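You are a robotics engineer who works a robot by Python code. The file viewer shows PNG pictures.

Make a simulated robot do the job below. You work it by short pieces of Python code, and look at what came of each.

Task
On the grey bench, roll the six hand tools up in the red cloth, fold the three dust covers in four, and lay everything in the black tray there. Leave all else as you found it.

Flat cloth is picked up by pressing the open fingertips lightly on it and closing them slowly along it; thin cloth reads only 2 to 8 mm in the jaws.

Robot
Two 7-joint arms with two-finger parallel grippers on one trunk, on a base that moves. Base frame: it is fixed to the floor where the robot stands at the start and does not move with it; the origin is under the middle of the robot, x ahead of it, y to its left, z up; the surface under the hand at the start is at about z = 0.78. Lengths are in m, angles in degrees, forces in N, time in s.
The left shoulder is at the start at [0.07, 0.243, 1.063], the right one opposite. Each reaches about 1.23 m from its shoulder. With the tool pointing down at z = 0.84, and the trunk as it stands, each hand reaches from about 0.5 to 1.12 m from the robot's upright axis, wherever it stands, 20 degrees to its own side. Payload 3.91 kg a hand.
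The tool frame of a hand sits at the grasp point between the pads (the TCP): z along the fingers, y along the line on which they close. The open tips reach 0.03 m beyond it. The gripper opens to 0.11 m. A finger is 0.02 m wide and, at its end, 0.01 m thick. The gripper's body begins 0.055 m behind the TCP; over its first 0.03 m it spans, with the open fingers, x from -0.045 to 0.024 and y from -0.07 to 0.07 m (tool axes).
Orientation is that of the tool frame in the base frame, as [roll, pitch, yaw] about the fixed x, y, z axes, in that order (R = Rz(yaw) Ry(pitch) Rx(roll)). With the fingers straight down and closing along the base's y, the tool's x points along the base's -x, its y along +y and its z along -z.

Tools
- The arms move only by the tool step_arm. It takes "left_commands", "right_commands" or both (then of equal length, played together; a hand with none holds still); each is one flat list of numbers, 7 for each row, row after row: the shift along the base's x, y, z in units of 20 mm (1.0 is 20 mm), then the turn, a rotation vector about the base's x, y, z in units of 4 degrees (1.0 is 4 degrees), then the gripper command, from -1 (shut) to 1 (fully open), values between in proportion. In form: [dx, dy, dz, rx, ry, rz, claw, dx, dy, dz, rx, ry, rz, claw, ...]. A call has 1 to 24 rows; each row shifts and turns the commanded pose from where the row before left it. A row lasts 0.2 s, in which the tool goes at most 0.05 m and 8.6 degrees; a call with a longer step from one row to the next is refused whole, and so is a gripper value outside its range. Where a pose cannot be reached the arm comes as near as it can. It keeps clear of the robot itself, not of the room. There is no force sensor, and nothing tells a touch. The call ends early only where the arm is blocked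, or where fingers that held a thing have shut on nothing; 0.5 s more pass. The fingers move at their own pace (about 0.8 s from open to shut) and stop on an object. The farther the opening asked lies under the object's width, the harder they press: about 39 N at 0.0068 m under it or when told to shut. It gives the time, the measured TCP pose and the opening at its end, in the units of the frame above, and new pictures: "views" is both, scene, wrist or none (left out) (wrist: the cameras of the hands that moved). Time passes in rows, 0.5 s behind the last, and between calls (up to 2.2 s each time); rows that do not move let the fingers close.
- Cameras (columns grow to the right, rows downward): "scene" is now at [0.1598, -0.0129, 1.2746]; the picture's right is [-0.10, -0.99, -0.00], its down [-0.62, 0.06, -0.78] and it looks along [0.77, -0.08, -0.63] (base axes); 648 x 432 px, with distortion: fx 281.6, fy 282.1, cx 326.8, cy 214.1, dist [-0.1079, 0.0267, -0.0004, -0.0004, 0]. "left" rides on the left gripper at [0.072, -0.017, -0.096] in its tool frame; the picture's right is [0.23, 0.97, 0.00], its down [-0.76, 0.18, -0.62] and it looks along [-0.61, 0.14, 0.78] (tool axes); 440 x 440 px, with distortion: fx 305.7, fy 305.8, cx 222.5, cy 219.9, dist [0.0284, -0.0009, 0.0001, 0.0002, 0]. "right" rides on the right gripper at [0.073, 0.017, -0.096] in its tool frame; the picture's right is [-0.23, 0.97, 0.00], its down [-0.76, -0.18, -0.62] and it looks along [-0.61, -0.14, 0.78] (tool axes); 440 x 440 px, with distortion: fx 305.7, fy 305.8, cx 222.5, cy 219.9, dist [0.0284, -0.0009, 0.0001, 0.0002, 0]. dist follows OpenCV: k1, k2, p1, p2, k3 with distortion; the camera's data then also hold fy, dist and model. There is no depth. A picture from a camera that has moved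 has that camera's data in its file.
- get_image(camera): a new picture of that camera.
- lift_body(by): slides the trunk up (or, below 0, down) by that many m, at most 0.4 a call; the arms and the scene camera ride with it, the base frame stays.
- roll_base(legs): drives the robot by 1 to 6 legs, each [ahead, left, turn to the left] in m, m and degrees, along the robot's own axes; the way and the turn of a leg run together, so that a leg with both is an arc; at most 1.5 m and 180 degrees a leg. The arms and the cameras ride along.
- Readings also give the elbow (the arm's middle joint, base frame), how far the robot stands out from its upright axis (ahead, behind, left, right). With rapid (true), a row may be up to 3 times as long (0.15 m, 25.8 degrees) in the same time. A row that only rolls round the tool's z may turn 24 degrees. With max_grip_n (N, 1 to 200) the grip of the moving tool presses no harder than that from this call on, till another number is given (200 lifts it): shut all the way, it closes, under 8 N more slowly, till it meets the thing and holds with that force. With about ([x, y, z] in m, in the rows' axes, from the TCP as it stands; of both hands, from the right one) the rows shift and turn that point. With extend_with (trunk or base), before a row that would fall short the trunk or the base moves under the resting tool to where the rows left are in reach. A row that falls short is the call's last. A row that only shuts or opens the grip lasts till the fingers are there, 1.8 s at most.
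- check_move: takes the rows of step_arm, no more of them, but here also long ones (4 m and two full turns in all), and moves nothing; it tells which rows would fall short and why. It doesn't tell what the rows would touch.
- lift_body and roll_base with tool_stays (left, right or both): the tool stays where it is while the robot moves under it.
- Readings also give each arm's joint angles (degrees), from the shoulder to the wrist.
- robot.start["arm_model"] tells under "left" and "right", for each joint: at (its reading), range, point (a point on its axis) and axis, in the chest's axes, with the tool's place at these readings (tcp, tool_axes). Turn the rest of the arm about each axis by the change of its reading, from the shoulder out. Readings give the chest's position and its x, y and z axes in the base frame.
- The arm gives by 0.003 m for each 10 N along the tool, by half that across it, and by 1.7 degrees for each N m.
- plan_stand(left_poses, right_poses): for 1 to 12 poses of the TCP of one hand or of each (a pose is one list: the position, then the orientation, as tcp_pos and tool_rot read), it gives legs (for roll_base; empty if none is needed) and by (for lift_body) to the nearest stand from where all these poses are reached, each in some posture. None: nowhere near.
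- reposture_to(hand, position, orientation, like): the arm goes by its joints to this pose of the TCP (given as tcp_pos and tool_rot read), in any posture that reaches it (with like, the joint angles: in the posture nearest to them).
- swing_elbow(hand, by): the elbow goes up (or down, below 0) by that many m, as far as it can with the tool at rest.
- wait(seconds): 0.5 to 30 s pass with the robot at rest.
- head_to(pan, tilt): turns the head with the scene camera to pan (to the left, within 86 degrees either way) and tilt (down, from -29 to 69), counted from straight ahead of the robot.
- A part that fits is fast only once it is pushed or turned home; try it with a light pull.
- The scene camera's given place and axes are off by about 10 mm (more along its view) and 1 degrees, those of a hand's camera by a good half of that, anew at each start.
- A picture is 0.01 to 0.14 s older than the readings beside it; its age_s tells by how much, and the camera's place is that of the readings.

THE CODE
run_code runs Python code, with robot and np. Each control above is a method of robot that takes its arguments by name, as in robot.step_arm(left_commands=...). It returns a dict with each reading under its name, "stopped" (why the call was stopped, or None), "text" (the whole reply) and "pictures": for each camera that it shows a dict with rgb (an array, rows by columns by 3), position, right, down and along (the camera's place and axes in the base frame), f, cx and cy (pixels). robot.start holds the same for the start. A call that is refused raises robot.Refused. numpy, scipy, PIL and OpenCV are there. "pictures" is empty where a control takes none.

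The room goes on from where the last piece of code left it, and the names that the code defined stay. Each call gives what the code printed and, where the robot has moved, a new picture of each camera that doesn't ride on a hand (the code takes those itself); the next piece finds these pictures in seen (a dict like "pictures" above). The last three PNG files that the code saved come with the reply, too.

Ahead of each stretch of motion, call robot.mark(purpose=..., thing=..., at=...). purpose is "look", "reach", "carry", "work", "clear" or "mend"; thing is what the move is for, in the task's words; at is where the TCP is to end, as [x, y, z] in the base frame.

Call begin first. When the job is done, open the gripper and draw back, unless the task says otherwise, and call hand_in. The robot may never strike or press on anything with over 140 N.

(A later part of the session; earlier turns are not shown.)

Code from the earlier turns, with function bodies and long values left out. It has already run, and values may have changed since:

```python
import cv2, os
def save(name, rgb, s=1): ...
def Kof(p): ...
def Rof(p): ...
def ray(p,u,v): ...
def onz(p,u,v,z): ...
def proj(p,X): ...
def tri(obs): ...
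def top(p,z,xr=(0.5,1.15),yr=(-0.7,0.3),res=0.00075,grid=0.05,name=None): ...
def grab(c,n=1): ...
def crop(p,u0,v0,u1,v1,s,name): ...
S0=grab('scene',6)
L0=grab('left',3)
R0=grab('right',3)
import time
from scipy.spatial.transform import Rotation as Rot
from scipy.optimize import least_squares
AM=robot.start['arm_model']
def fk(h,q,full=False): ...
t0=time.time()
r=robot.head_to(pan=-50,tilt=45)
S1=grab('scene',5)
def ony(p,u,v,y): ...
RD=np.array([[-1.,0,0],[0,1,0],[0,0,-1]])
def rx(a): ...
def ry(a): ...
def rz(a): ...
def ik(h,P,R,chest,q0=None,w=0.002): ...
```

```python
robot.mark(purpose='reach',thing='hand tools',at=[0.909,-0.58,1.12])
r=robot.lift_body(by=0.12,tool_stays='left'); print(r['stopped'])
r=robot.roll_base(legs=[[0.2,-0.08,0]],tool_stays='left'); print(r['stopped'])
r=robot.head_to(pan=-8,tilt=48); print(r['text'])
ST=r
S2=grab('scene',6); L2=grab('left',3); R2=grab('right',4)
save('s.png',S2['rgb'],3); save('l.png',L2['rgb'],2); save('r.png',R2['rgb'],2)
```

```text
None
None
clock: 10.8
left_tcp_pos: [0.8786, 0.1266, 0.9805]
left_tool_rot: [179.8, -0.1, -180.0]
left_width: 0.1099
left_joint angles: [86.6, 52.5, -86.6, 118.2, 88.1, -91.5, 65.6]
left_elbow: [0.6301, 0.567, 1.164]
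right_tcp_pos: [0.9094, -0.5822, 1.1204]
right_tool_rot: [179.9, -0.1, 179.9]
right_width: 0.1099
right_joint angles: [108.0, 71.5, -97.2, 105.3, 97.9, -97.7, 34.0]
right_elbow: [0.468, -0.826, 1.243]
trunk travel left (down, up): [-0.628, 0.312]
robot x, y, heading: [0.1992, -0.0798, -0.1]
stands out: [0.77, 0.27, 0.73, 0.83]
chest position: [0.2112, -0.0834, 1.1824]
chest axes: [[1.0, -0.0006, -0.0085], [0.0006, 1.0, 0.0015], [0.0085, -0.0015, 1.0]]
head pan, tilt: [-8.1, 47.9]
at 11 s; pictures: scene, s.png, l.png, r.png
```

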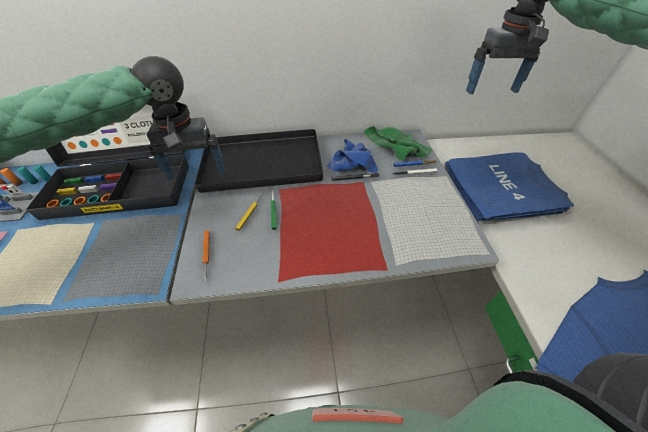

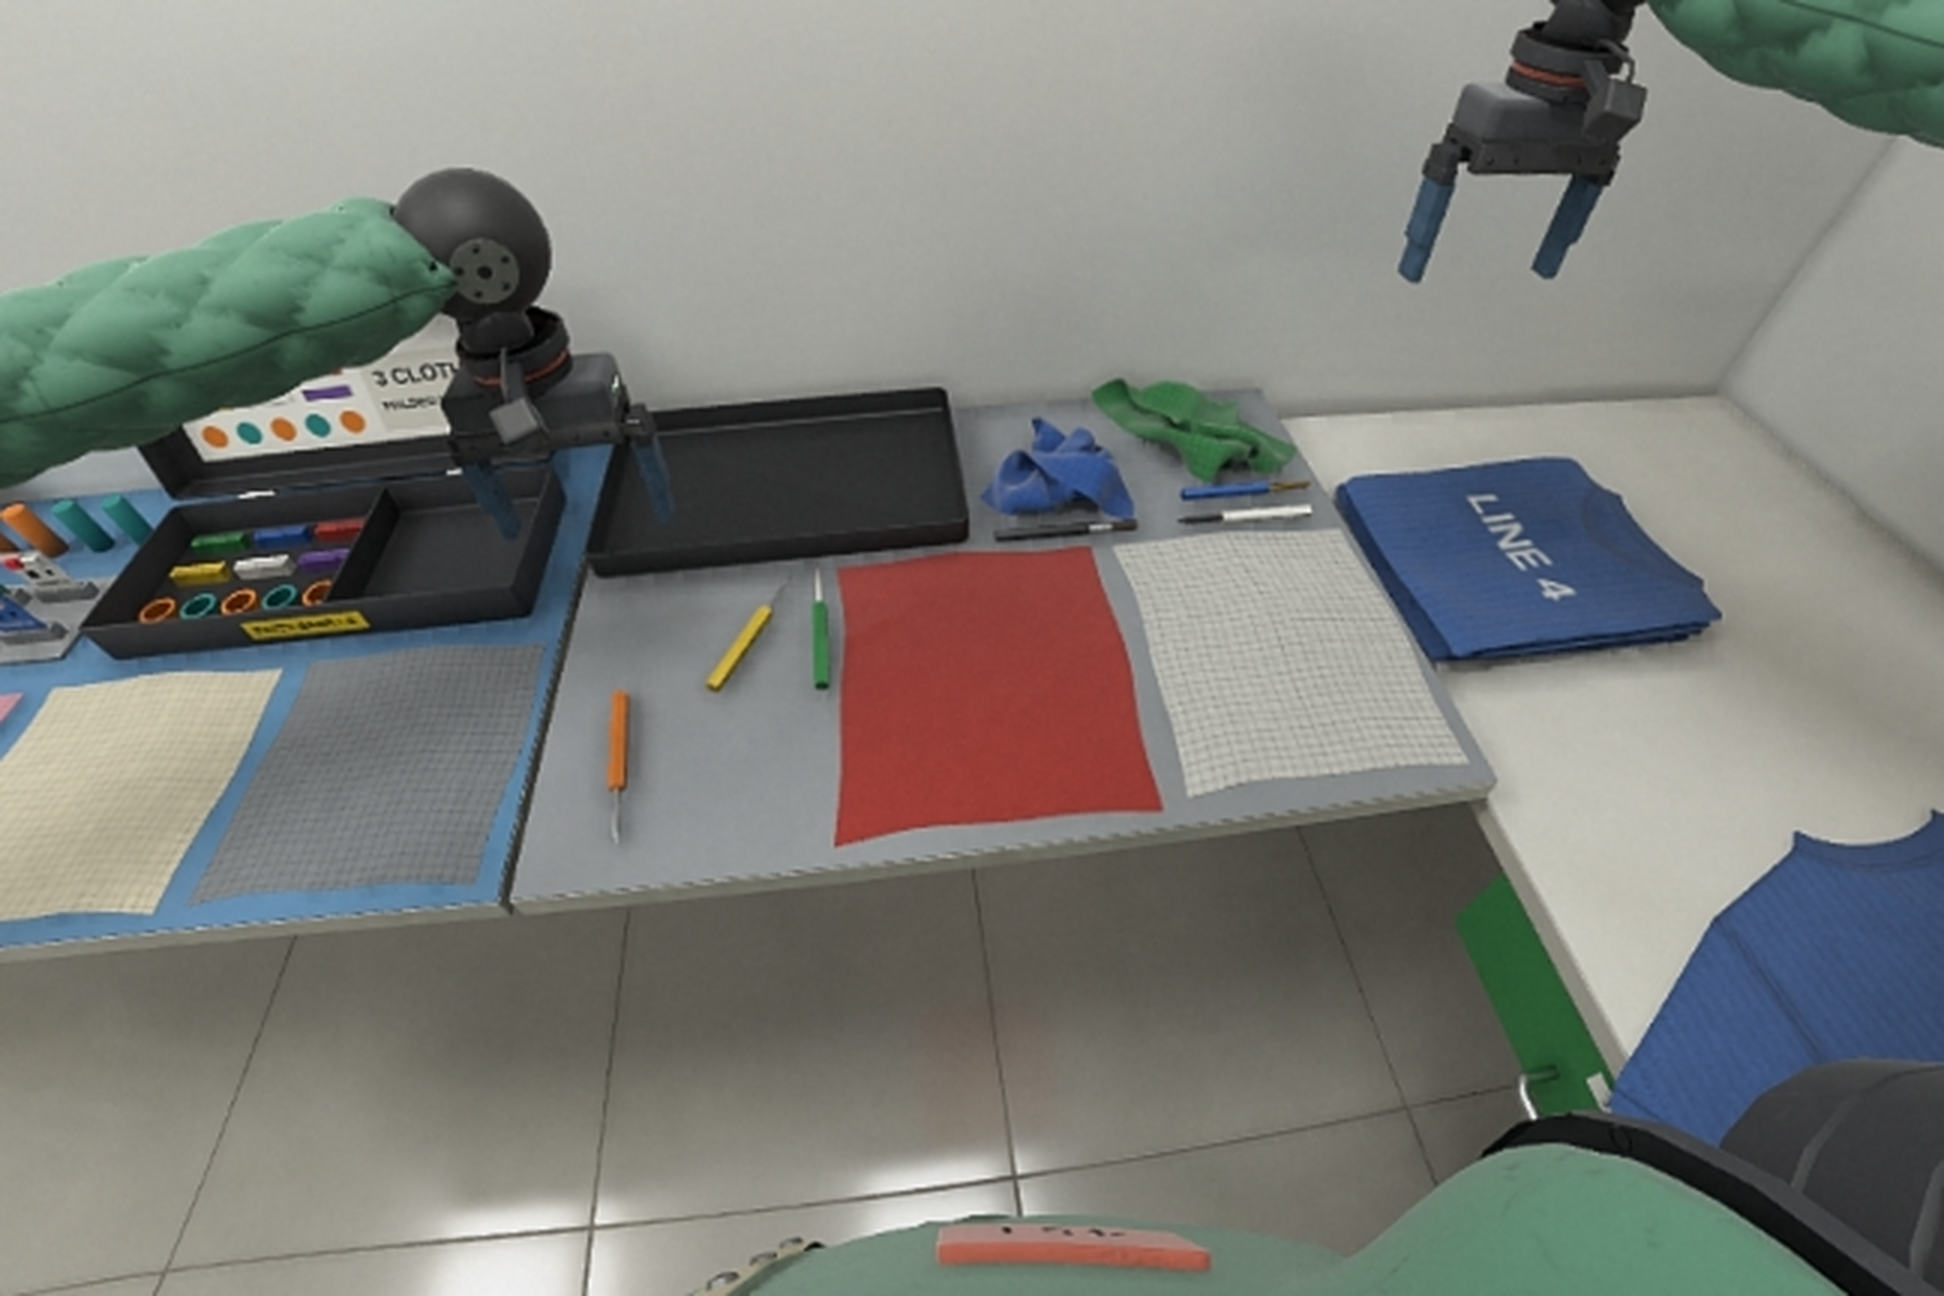

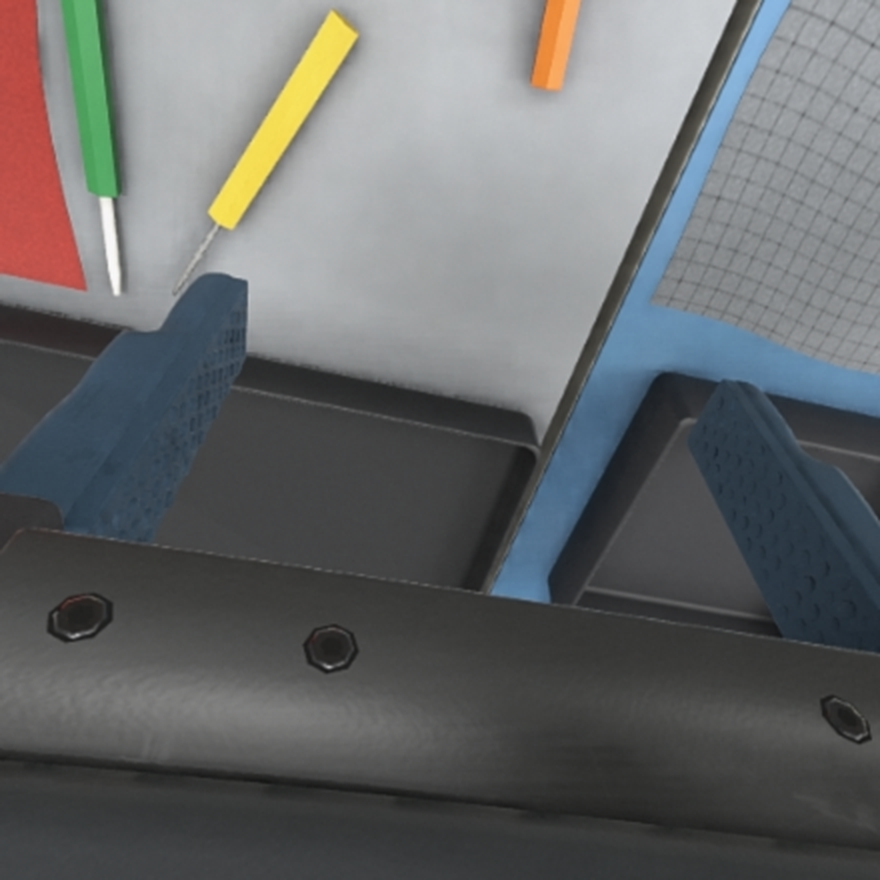

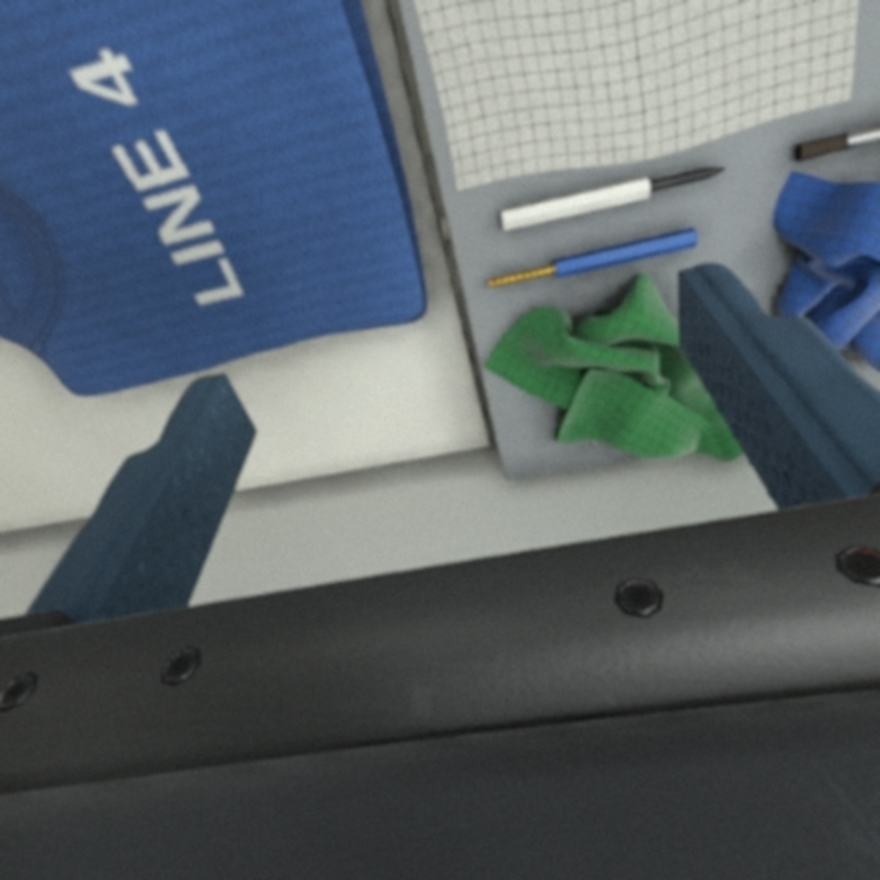

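```python
from scipy.spatial.transform import Slerp
def Rrpy(r): return Rot.from_euler('xyz',r,degrees=True).as_matrix()
def rpy(R): return Rot.from_matrix(R).as_euler('xyz',degrees=True)
CMD={}
def sync(r,hs=('left','right')):
    for h in hs:
        w=CMD[h][2] if h in CMD else 0.11
        CMD[h]=(np.array(r[h+'_tcp_pos'],float),Rrpy(r[h+'_tool_rot']),w)
sync(ST)
def W(p=None,R=None,w=None,v=0.045,n=None,a=7.5,ease=False): return dict(p=p,R=R,w=w,v=v,n=n,a=a,ease=ease)
def traj(h,wps,start=None):
    p0,R0_,w0=start or CMD[h]; out=[]
    for q in wps:
        p1=p0 if q['p'] is None else np.array(q['p'],float); R1=R0_ if q['R'] is None else q['R']; w1=w0 if q['w'] is None else q['w']
        rv=Rot.from_matrix(R1@R0_.T).as_rotvec()
        n=q['n'] or max(1,int(np.ceil(max(np.linalg.norm(p1-p0)/q['v'],np.degrees(np.linalg.norm(rv))/q['a']))))
        for i in range(1,n+1):
            s=i/n
            out.append((p0+(p1-p0)*s,Rot.from_rotvec(rv*s).as_matrix()@R0_,w0+(w1-w0)*s))
        p0,R0_,w0=p1,R1,w1
    return out
def rows(prev,poses):
    o=[]
    for p,R,w in poses:
        o+=list((p-prev[0])/0.02)+list(np.degrees(Rot.from_matrix(R@prev[1].T).as_rotvec())/4)+[float(np.clip(2*w/0.11-1,-1,1))]
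        prev=(p,R,w)
    return [float(x) for x in o]
LAST=ST
def status(r):
    s='t=%.1f stop=%s'%(r['clock'],r['stopped'])
    for h in ('left','right'):
        p=np.array(r[h+'_tcp_pos']); e=Rot.from_matrix(Rrpy(r[h+'_tool_rot'])@CMD[h][1].T).as_rotvec()
        s+='\n %s p=%s err_mm=%s rot_err=%s w=%.4f q=%s el=%s'%(h,p.round(4),((p-CMD[h][0])*1000).round(1),np.degrees(e).round(1),r[h+'_width'],np.round(r[h+'_joint angles']).astype(int),np.round(r[h+'_elbow'],2))
    print(s)
def pad(T):
    n=max(len(v) for v in T.values())
    return {h:list(v)+[v[-1]]*(n-len(v)) for h,v in T.items()},n
def chk(left=None,right=None):
    T,n=pad({h:v for h,v in (('left',left),('right',right)) if v})
    k=int(np.ceil(n/24)); idx=list(range(n-1,-1,-k))[::-1]
    r=robot.check_move(**{h+'_commands':rows(CMD[h],[T[h][i] for i in idx]) for h in T}); print(r['text']); return r
def run(left=None,right=None,quiet=False,**kw):
    global LAST
    T,n=pad({h:v for h,v in (('left',left),('right',right)) if v})
    k=int(np.ceil(n/24)); m=int(np.ceil(n/k))
    for i in range(0,n,m):
        a={h+'_commands':rows(CMD[h],T[h][i:i+m]) for h in T}
        r=robot.step_arm(**a,**kw); LAST=r
        for h in T: CMD[h]=T[h][i:i+m][-1]
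        if r['stopped']:
            print('STOPPED',r['text']); sync(r,list(T)); raise RuntimeError('stopped: '+str(r['stopped']))
    if not quiet: status(r)
    return r
RL=rz(-90)@RD; RR=rz(90)@RD
robot.mark(purpose='reach',thing='yellow and white hand tools',at=[0.88,0.054,0.89])
tl=traj('left',[W((0.878,0.054,0.89),rz(-28)@RD,0.04,n=13)])
tr=traj('right',[W((0.985,-0.505,0.90),RR,0.036,n=13)])
chk(tl,tr)
r=run(tl,tr); print(r['text'])
L3=grab('left',3); R3=grab('right',4); S3=grab('scene',4)
save('l.png',L3['rgb'],2); save('r.png',R3['rgb'],2)
```

```text
every row is in reach
t=14.7 stop=None
 left p=[0.8777 0.0544 0.8902] err_mm=[-0.3  0.4  0.2] rot_err=[0.1 0.3 0.3] w=0.0400 q=[ 81  45 -91 116  81 -87  44] el=[0.68 0.52 1.12]
 right p=[ 0.9842 -0.5047  0.9009] err_mm=[-0.8  0.3  0.9] rot_err=[ 0.2 -0.2 -0.1] w=0.0359 q=[  92   61 -102  100   89  -80  -52] el=[ 0.56 -0.78  1.19]
clock: 14.7
left_tcp_pos: [0.8777, 0.0544, 0.8902]
left_tool_rot: [-180.0, -0.3, 152.3]
left_width: 0.04
left_joint angles: [81.4, 44.9, -90.7, 116.2, 81.3, -86.6, 43.8]
left_elbow: [0.676, 0.516, 1.121]
right_tcp_pos: [0.9842, -0.5047, 0.9009]
right_tool_rot: [-179.8, 0.2, -90.1]
right_width: 0.0359
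right_joint angles: [92.0, 61.0, -101.6, 99.5, 89.0, -79.5, -51.5]
right_elbow: [0.565, -0.78, 1.186]
left joints allow a turn about the tool's z of: [210.0, -130.0]
right joints allow a turn about the tool's z of: [220.0, -120.0]
trunk travel left (down, up): [-0.628, 0.312]
robot x, y, heading: [0.1992, -0.0798, -0.1]
stands out: [0.84, 0.27, 0.68, 0.79]
chest position: [0.2123, -0.0834, 1.1819]
chest axes: [[1.0, -0.0005, -0.0094], [0.0005, 1.0, 0.0014], [0.0094, -0.0015, 1.0]]
head pan, tilt: [-8.1, 47.9]
at 15 s; pictures: scene, l.png, r.png
```

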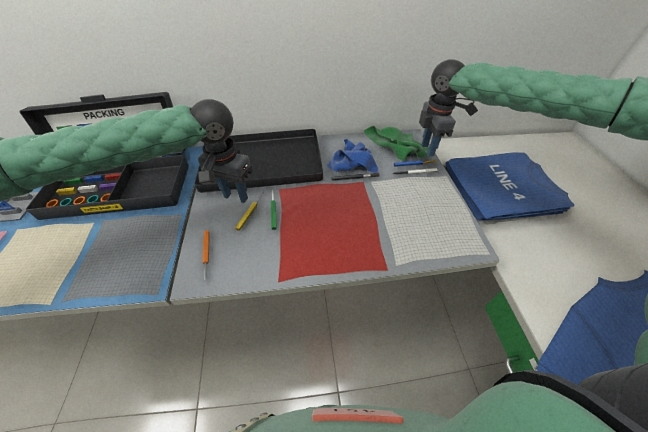

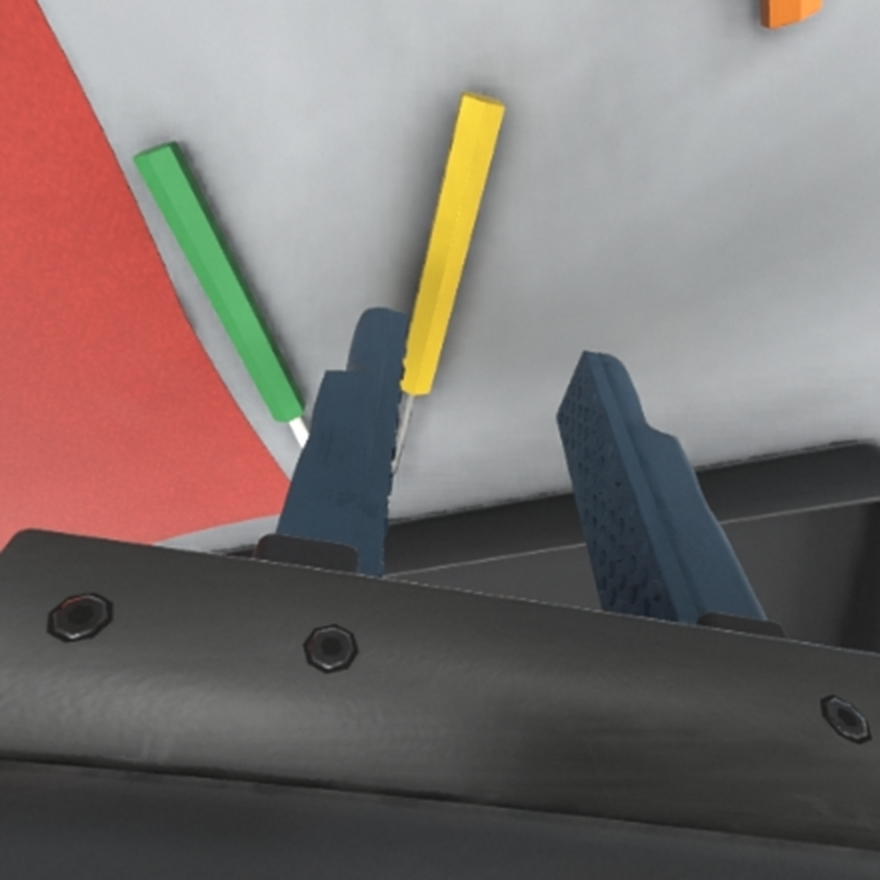

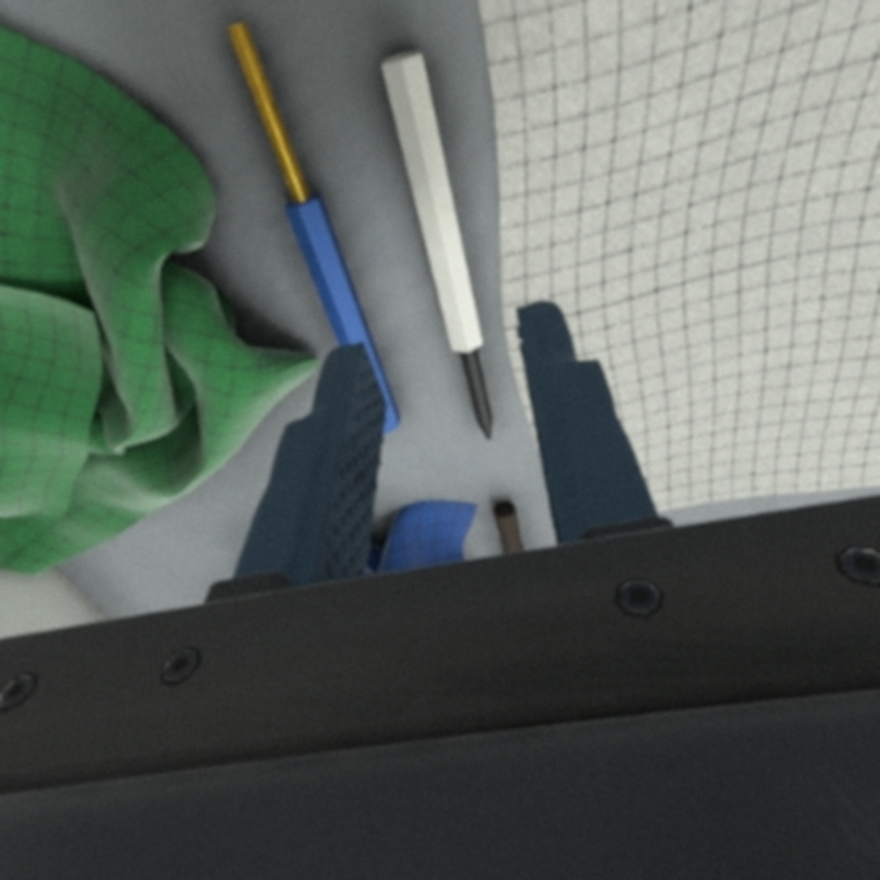

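```python
IM={'S0':('scene',S0,3),'S1':('scene',S1,2),'S2':('scene',S2,3),'L0':('left',L0,2),'L2':('left',L2,2),'L3':('left',L3,2),'R0':('right',R0,2),'R2':('right',R2,2),'R3':('right',R3,2)}
OBS={
'WNR':(0.001,{'R0':(266,82),'S0':(1523,664),'S2':(1468,763),'S1':(585,301)}),
'WFR':(0.001,{'R0':(415,530),'R2':(458,190),'S2':(1340,529),'S0':(1384,498)}),
'WFL':(0.001,{'R2':(851,100),'S2':(1113,546),'S0':(1183,505),'S1':(346,300)}),
'WNL':(0.001,{'S0':(1263,681),'S2':(1189,797),'S1':(445,383)}),
'RFL':(0.001,{'L0':(81,290),'L2':(86,290),'S0':(933,517),'S2':(837,569),'S1':(158,389)}),
'RNL':(0.001,{'S0':(937,708),'S2':(835,846),'S1':(232,521)}),
'RNR':(0.001,{'S0':(1239,689),'S2':(1163,810),'S1':(433,397)}),
'RFR':(0.001,{'S0':(1163,505),'S2':(1091,547),'S1':(329,306)}),
'GC':(None,{'L0':(648,303),'L2':(652,303),'S0':(662,563),'S2':(543,645)}),
'yb':(None,{'L2':(346,23),'L3':(483,101),'S2':(713,686)}),
'yj':(None,{'L2':(218,224),'L3':(411,395),'S2':(769,607)}),
'gj':(None,{'L2':(107,197),'L3':(295,420),'S2':(819,602)}),
'ob':(None,{'L2':(547,89),'L3':(790,24),'S2':(620,693)}),
'bt':(0.006,{'R2':(488,284),'R3':(237,27),'S2':(1309,484)}),
'wt':(0.006,{'R2':(724,170),'R3':(490,438),'R0':(654,524),'S2':(1177,521)}),
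'wj':(None,{'R2':(651,186),'R3':(470,350),'R0':(590,532),'S2':(1223,517)}),
'bj':(None,{'R2':(555,270),'R3':(300,202),'S2':(1270,487)}),
'bc':(None,{'R2':(793,172),'R3':(476,505),'S2':(1133,516)}),
'ke':(None,{'R2':(797,153),'R3':(504,508),'S2':(1137,524)}),
}
def corr(p,c):
    q=dict(p); R=Rof(p); q['position']=np.array(p['position'])+R.T@c[:3]
    Rn=Rot.from_rotvec(np.radians(c[3:])).as_matrix().T@R
    q['right'],q['down'],q['along']=Rn; return q
def toolcam(h,p,r):
    P=np.array(r[h+'_tcp_pos']);R=Rrpy(r[h+'_tool_rot']); q=dict(p)
    q['position']=R.T@(np.array(p['position'])-P)
    for k in ('right','down','along'): q[k]=R.T@np.array(p[k])
    return q
TC={'left':toolcam('left',L3,LAST),'right':toolcam('right',R3,LAST)}
FT=[('left',1,-0.02,(405,313)),('left',1,0.02,(585,351)),('left',-1,0.02,(557,415)),('left',1,-0.055,(247,281)),('left',1,0.055,(724,381)),('left',-1,0.055,(688,443)),('left',-1,-0.055,(246,356)),
    ('right',1,0.018,(519,309)),('right',1,-0.018,(363,344)),('right',-1,-0.018,(387,406)),('right',1,0.055,(679,272)),('right',1,-0.055,(224,375)),('right',-1,-0.055,(256,431)),('right',-1,0.055,(680,343))]
for h,s,y,uv in FT: print(h,s,y,uv,((proj(TC[h],[s*0.01,y,0.03])[0]+0.5)*2).round(0))
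names=list(OBS)
def px(uv,s): return np.array(uv)/s-0.5
X0=np.array([tri([(IM[k][1],*px(uv,IM[k][2])) for k,uv in OBS[n][1].items()])[0] if n not in('WNL','RNL','RNR','RFR') else onz(S2,*px(OBS[n][1]['S2'],3),0.793) for n in names])
cams=['scene','left','right']
def res(x,pr=False):
    C={c:x[i*6:i*6+6] for i,c in enumerate(cams)}; zt=x[18]; a,cz,dy=x[19:22]; X=x[22:].reshape(-1,3); o=[]
    Q={k:corr(v[1],C[v[0]]) for k,v in IM.items()}
    for n,Xp in zip(names,X):
        for k,uv in OBS[n][1].items():
            e=proj(Q[k],Xp)[0]-px(uv,IM[k][2]); o+=list(e/(0.7 if k[0]=='S' else 1.2))
            if pr and np.linalg.norm(e)>1.5: print(n,k,e.round(1))
        if OBS[n][0] is not None: o.append((Xp[2]-zt-OBS[n][0])/0.001)
    for h,s,y,uv in FT:
        e=proj(corr(TC[h],C[h]),[s*a,y+np.sign(y)*dy,cz])[0]-px(uv,2); o+=list(e/1.5)
        if pr: print(h,s,y,e.round(1))
    o+=[(a-0.01)/0.002,(cz-0.03)/0.001,dy/0.001]
    for c in cams:
        k=1 if c=='scene' else 0.6
        o+=list(C[c][:3]/(0.007*k))+list(C[c][3:]/(0.7*k))
    return np.array(o)
sol=least_squares(res,np.concatenate([np.zeros(18),[0.793,0.01,0.03,0],X0.ravel()]),x_scale='jac',loss='soft_l1')
res(sol.x,True)
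CC={c:sol.x[i*6:i*6+6] for i,c in enumerate(cams)}
print({c:v.round(4) for c,v in CC.items()},sol.x[18:22])
cov=np.linalg.inv(sol.jac.T@sol.jac); print('sd zt',np.sqrt(cov[18,18]))
PT=dict(zip(names,sol.x[22:].reshape(-1,3)))
for n in names: print(n,PT[n].round(4))
```

```text
left 1 -0.02 (405, 313) [370. 303.]
left 1 0.02 (585, 351) [542. 338.]
left -1 0.02 (557, 415) [516. 407.]
left 1 -0.055 (247, 281) [207. 268.]
left 1 0.055 (724, 381) [681. 367.]
left -1 0.055 (688, 443) [646. 432.]
left -1 -0.055 (246, 356) [208. 348.]
right 1 0.018 (519, 309) [518. 301.]
right 1 -0.018 (363, 344) [363. 334.]
right -1 -0.018 (387, 406) [388. 404.]
right 1 0.055 (679, 272) [692. 263.]
right 1 -0.055 (224, 375) [214. 366.]
right -1 -0.055 (256, 431) [250. 431.]
right -1 0.055 (680, 343) [691. 344.]
left 1 -0.02 [0.7 0.8]
left 1 0.02 [-0.1  0.3]
left -1 0.02 [0.3 0.6]
left 1 -0.055 [ 0.2 -0. ]
left 1 0.055 [-0.6 -0.5]
left -1 0.055 [-0.9 -1.1]
left -1 -0.055 [-0.3 -0. ]
right 1 0.018 [-0.5  0.1]
right 1 -0.018 [-0.1 -0.4]
right -1 -0.018 [-0.5 -0.5]
right 1 0.055 [1.  0.6]
right 1 -0.055 [-0.2 -0.9]
right -1 -0.055 [-0.   0.1]
right -1 0.055 [0.5 1.3]
{'scene': array([ 9.700e-03,  7.600e-03,  6.000e-04, -6.034e-01,  8.290e-02,
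        3.431e-01]), 'left': array([-0.008 , -0.001 , -0.0011,  0.5039, -0.4805, -0.0928]), 'right': array([ 1.400e-03, -1.000e-04, -8.700e-03, -7.690e-02, -4.752e-01,
        2.693e-01])} [0.77917826 0.00953393 0.03008288 0.0012112 ]
sd zt 0.0018763332714687064
WNR [ 0.6589 -0.5712  0.7804]
WFR [ 0.9601 -0.5853  0.7801]
WFL [ 0.967  -0.3342  0.7802]
WNL [ 0.6673 -0.3202  0.7802]
RFL [ 0.9777 -0.0502  0.7798]
RNL [ 0.6657 -0.0355  0.7801]
RNR [ 0.6588 -0.2953  0.7801]
RFR [ 0.969  -0.3105  0.7802]
GC [0.9212 0.2388 0.7747]
yb [0.8347 0.0666 0.7869]
yj [0.925  0.0176 0.7877]
gj [ 0.924  -0.0305  0.7885]
ob [0.8388 0.1496 0.7863]
bt [ 1.0303 -0.578   0.7852]
wt [ 0.9889 -0.4097  0.7854]
wj [ 0.9869 -0.4576  0.7873]
bj [ 1.0306 -0.5283  0.788 ]
bc [ 1.0039 -0.3647  0.7821]
ke [ 0.99   -0.3647  0.7864]
at 15 s; pictures: none, as the robot has not moved
```

```python
ZT=0.7792
def cam(c,n=3): return corr(grab(c,n),CC[c])
cS2=corr(S2,CC['scene']); cL3=corr(L3,CC['left']); cR3=corr(R3,CC['right']); cR2=corr(R2,CC['right']); cL2=corr(L2,CC['left'])
top(cS2,ZT+0.006,xr=(0.6,1.32),yr=(-0.65,0.28),res=0.0006,name='t.png')
top(cL3,ZT+0.006,xr=(0.78,1.02),yr=(-0.1,0.2),res=0.0003,grid=0.02,name='tl.png')
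top(cR3,ZT+0.006,xr=(0.92,1.2),yr=(-0.62,-0.3),res=0.0003,grid=0.02,name='tr.png')
```

```text
at 15 s; pictures: t.png, tl.png, tr.png
```

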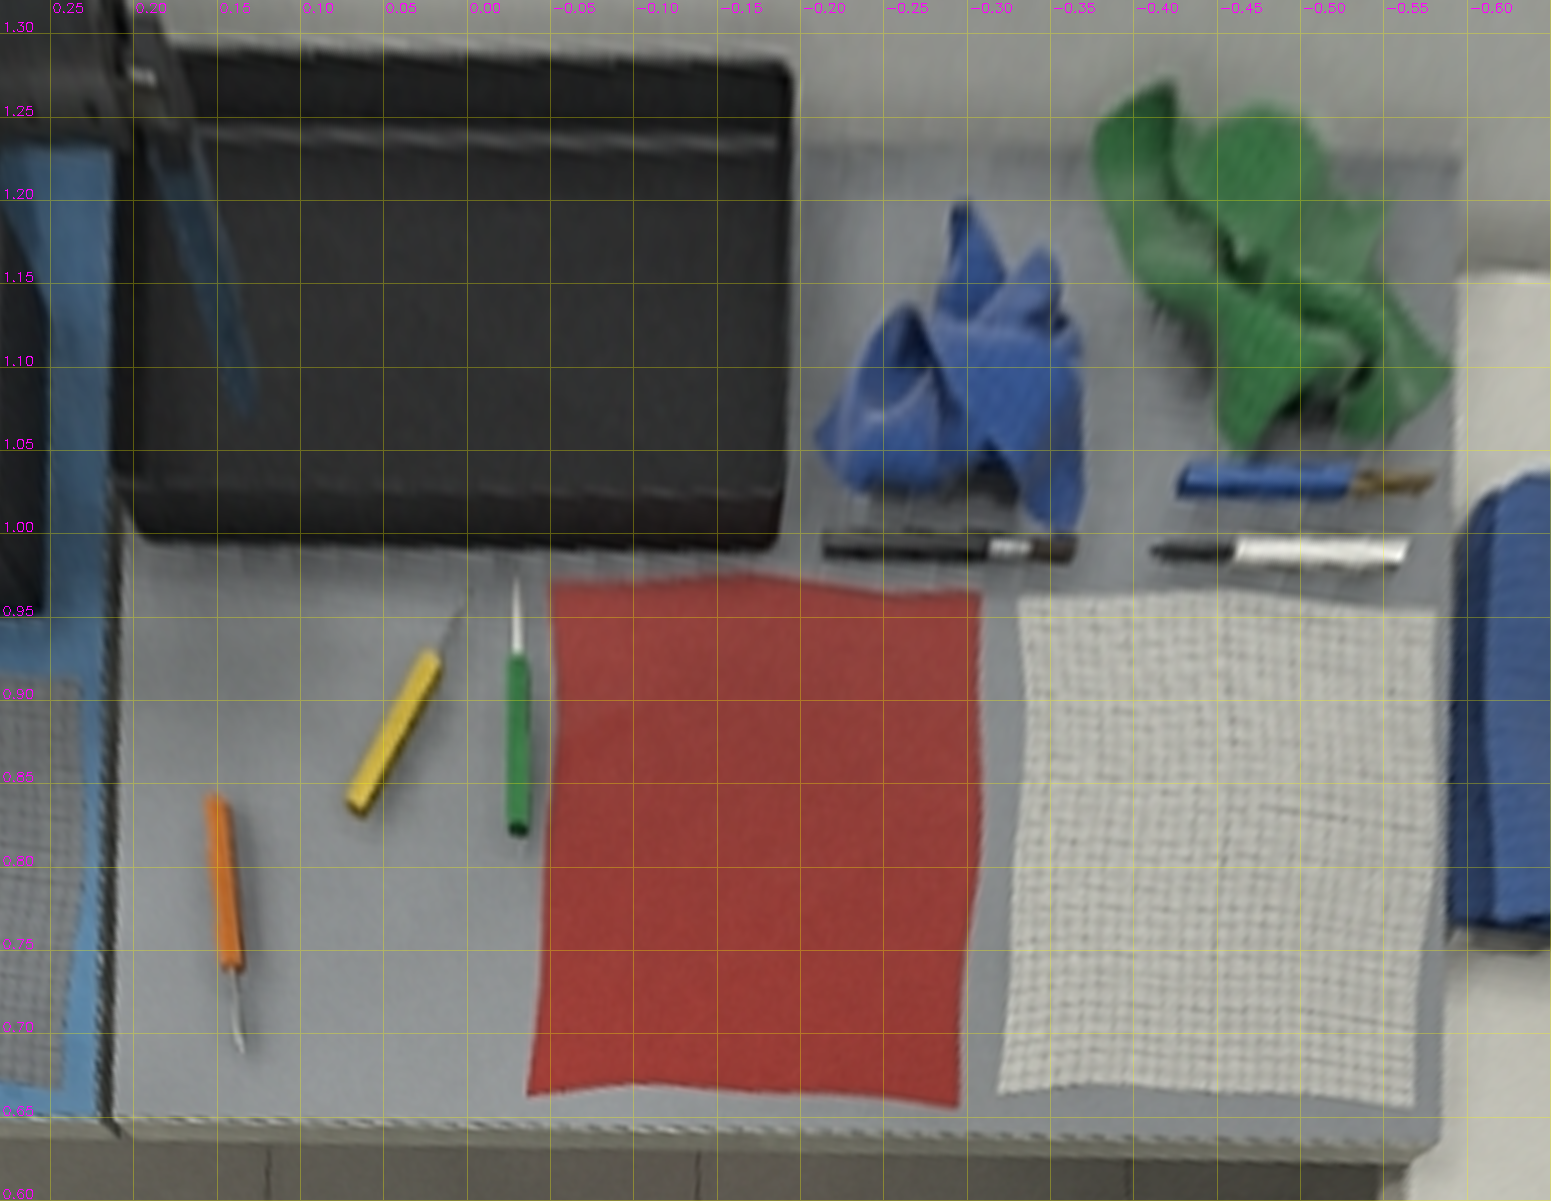

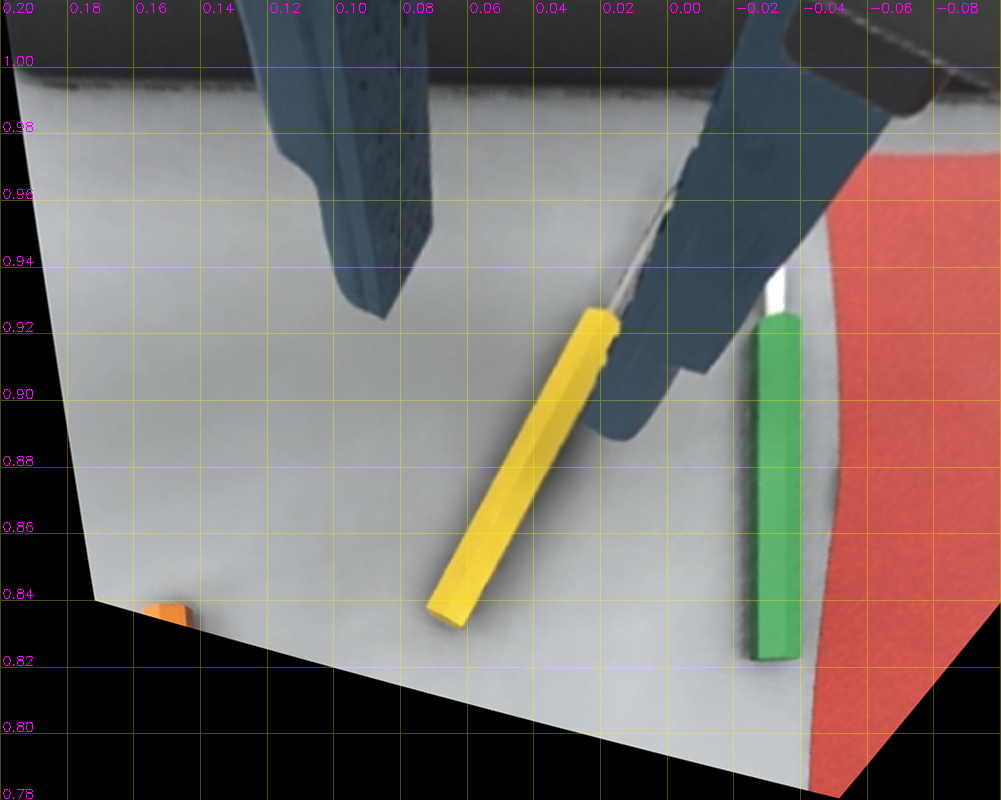

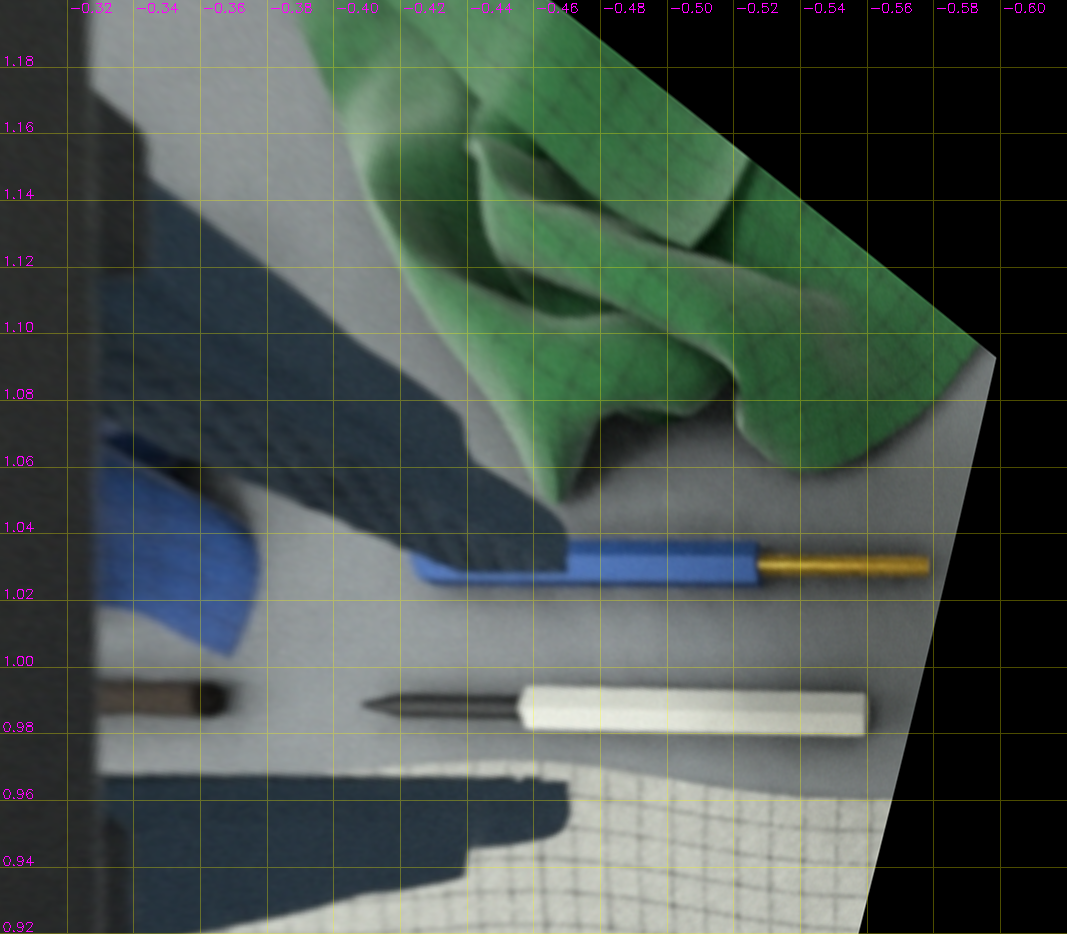

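```python
def u(a): return np.array([np.cos(np.radians(a)),np.sin(np.radians(a)),0])
gy=np.array([0.880,0.042,0.8115])+0.016*u(-28.4)
gw=np.array([0.9870,-0.508,0.812])+0.016*u(89)
up=lambda p,d: np.array(p)+[0,0,d]
robot.mark(purpose='reach',thing='yellow and white hand tools',at=list(gy))
tl=traj('left',[W(up(gy,0.025),rz(-28.4)@RD,0.032,n=3),W(gy,n=3),W(n=1),W(w=0.004,n=1),W(n=2)])
tr=traj('right',[W(up(gw,0.025),rz(89)@RD,0.028,n=3),W(gw,n=3),W(n=1),W(w=0.004,n=1),W(n=2)])
r=run(tl,tr)
l=cam('left'); rr=cam('right'); save('l.png',l['rgb'],2); save('r.png',rr['rgb'],2)
```

```text
t=17.3 stop=None
 left p=[0.8941 0.0358 0.8117] err_mm=[0.  1.4 0.2] rot_err=[-0.1  0.   0.1] w=0.0038 q=[ 77  42 -94 111  76 -82  43] el=[0.69 0.49 1.09]
 right p=[ 0.9868 -0.491   0.813 ] err_mm=[-0.5  1.   1. ] rot_err=[ 0.   0.2 -0.1] w=0.0127 q=[  87   58 -104   97   86  -73  -49] el=[ 0.59 -0.76  1.16]
at 17 s; pictures: scene, l.png, r.png
```

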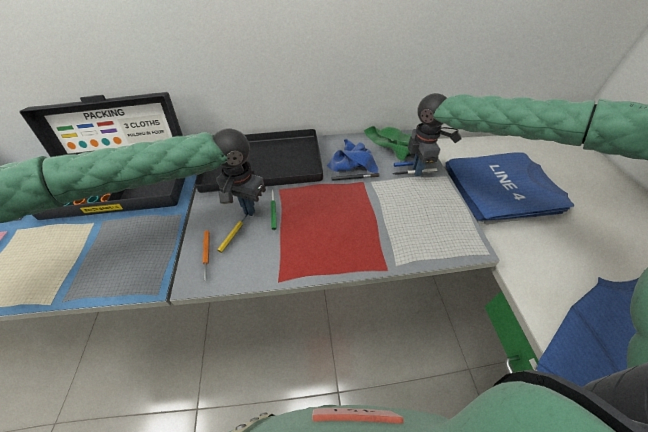

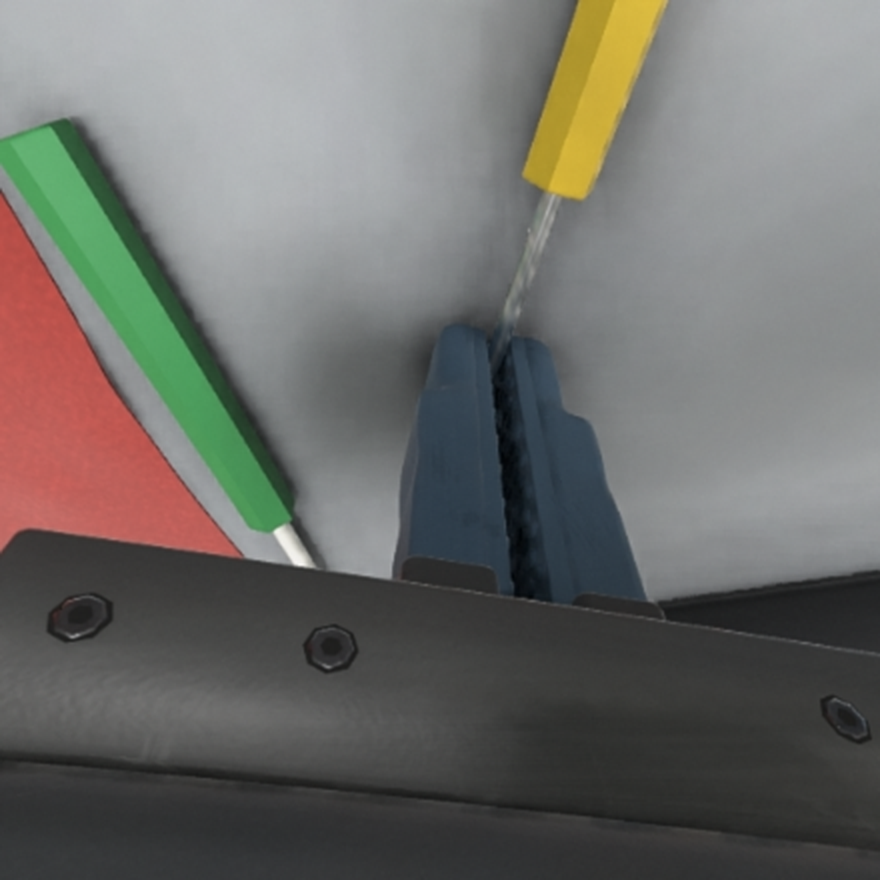

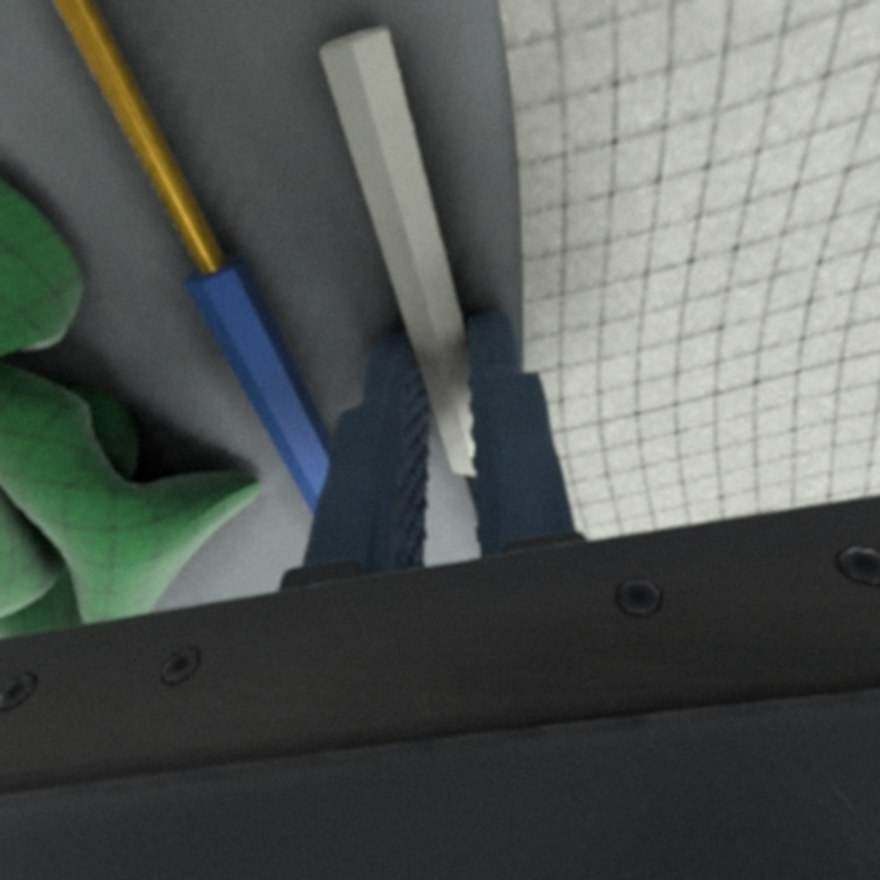

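```python
L4=grab('left',3); R4=grab('right',4); S4=grab('scene',4)
def planefit(pa,pb,xr,yr,zs):
    out=[]
    for z in zs:
        a=cv2.cvtColor(top(pa,z,xr,yr,res=0.0004,grid=0),cv2.COLOR_RGB2GRAY).astype(np.float32)
        b=cv2.cvtColor(top(pb,z,xr,yr,res=0.0004,grid=0),cv2.COLOR_RGB2GRAY).astype(np.float32)
        a-=cv2.GaussianBlur(a,(0,0),8); b-=cv2.GaussianBlur(b,(0,0),8)
        m=10; c=cv2.matchTemplate(a,b[m:-m,m:-m],cv2.TM_CCOEFF_NORMED); j=np.unravel_index(c.argmax(),c.shape)
        out.append((round(z,4),round(float(c[m,m]),3),round(float(c.max()),3),(j[0]-m)*0.4,(j[1]-m)*0.4))
    return out
for o in planefit(corr(R3,CC['right']),corr(R4,CC['right']),(0.89,0.96),(-0.55,-0.49),np.arange(0.772,0.789,0.001)): print(o)
print(tri([(cL3,*px((295,420),2)),(corr(L4,CC['left']),*px((280,527),2))]))
print(tri([(cR3,*px((300,202),2)),(corr(R4,CC['right']),*px((213,272),2))]))
top(corr(L4,CC['left']),ZT+0.006,xr=(0.78,1.02),yr=(-0.1,0.2),res=0.0003,grid=0.02,name='tl.png')
top(corr(S4,CC['scene']),ZT+0.006,xr=(0.65,1.0),yr=(-0.1,0.22),res=0.0004,grid=0.02,name='t.png')
crop(L4,190,80,330,240,6,'a.png')
```

```text
(np.float64(0.772), 0.241, 0.511, np.float64(-1.2000000000000002), np.float64(0.4))
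(np.float64(0.773), 0.279, 0.53, np.float64(-1.2000000000000002), np.float64(0.0))
(np.float64(0.774), 0.318, 0.544, np.float64(-1.2000000000000002), np.float64(0.0))
(np.float64(0.775), 0.359, 0.545, np.float64(-1.2000000000000002), np.float64(0.0))
(np.float64(0.776), 0.399, 0.557, np.float64(-0.8), np.float64(0.0))
(np.float64(0.777), 0.437, 0.559, np.float64(-0.8), np.float64(0.0))
(np.float64(0.778), 0.468, 0.558, np.float64(-0.8), np.float64(-0.4))
(np.float64(0.779), 0.487, 0.559, np.float64(-0.4), np.float64(-0.4))
(np.float64(0.78), 0.491, 0.551, np.float64(-0.4), np.float64(-0.4))
(np.float64(0.781), 0.476, 0.522, np.float64(-0.4), np.float64(-0.4))
(np.float64(0.782), 0.451, 0.498, np.float64(0.0), np.float64(-0.4))
(np.float64(0.783), 0.421, 0.487, np.float64(0.0), np.float64(-0.8))
(np.float64(0.784), 0.384, 0.472, np.float64(0.0), np.float64(-0.8))
(np.float64(0.785), 0.339, 0.464, np.float64(0.4), np.float64(-0.8))
(np.float64(0.786), 0.288, 0.445, np.float64(0.4), np.float64(-0.8))
(np.float64(0.787), 0.232, 0.415, np.float64(0.4), np.float64(-1.2000000000000002))
(np.float64(0.788), 0.179, 0.399, np.float64(0.8), np.float64(-1.2000000000000002))
(np.float64(0.789), 0.13, 0.377, np.float64(0.8), np.float64(-1.2000000000000002))
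(array([ 0.92360777, -0.02976592,  0.7898828 ]), [np.float64(0.00022649547494446104), np.float64(0.0002264954749442783)])
(array([ 1.03289021, -0.52633103,  0.78144251]), [np.float64(0.0001021929375283724), np.float64(0.00010219293752850779)])
at 17 s; pictures: tl.png, t.png, a.png
```

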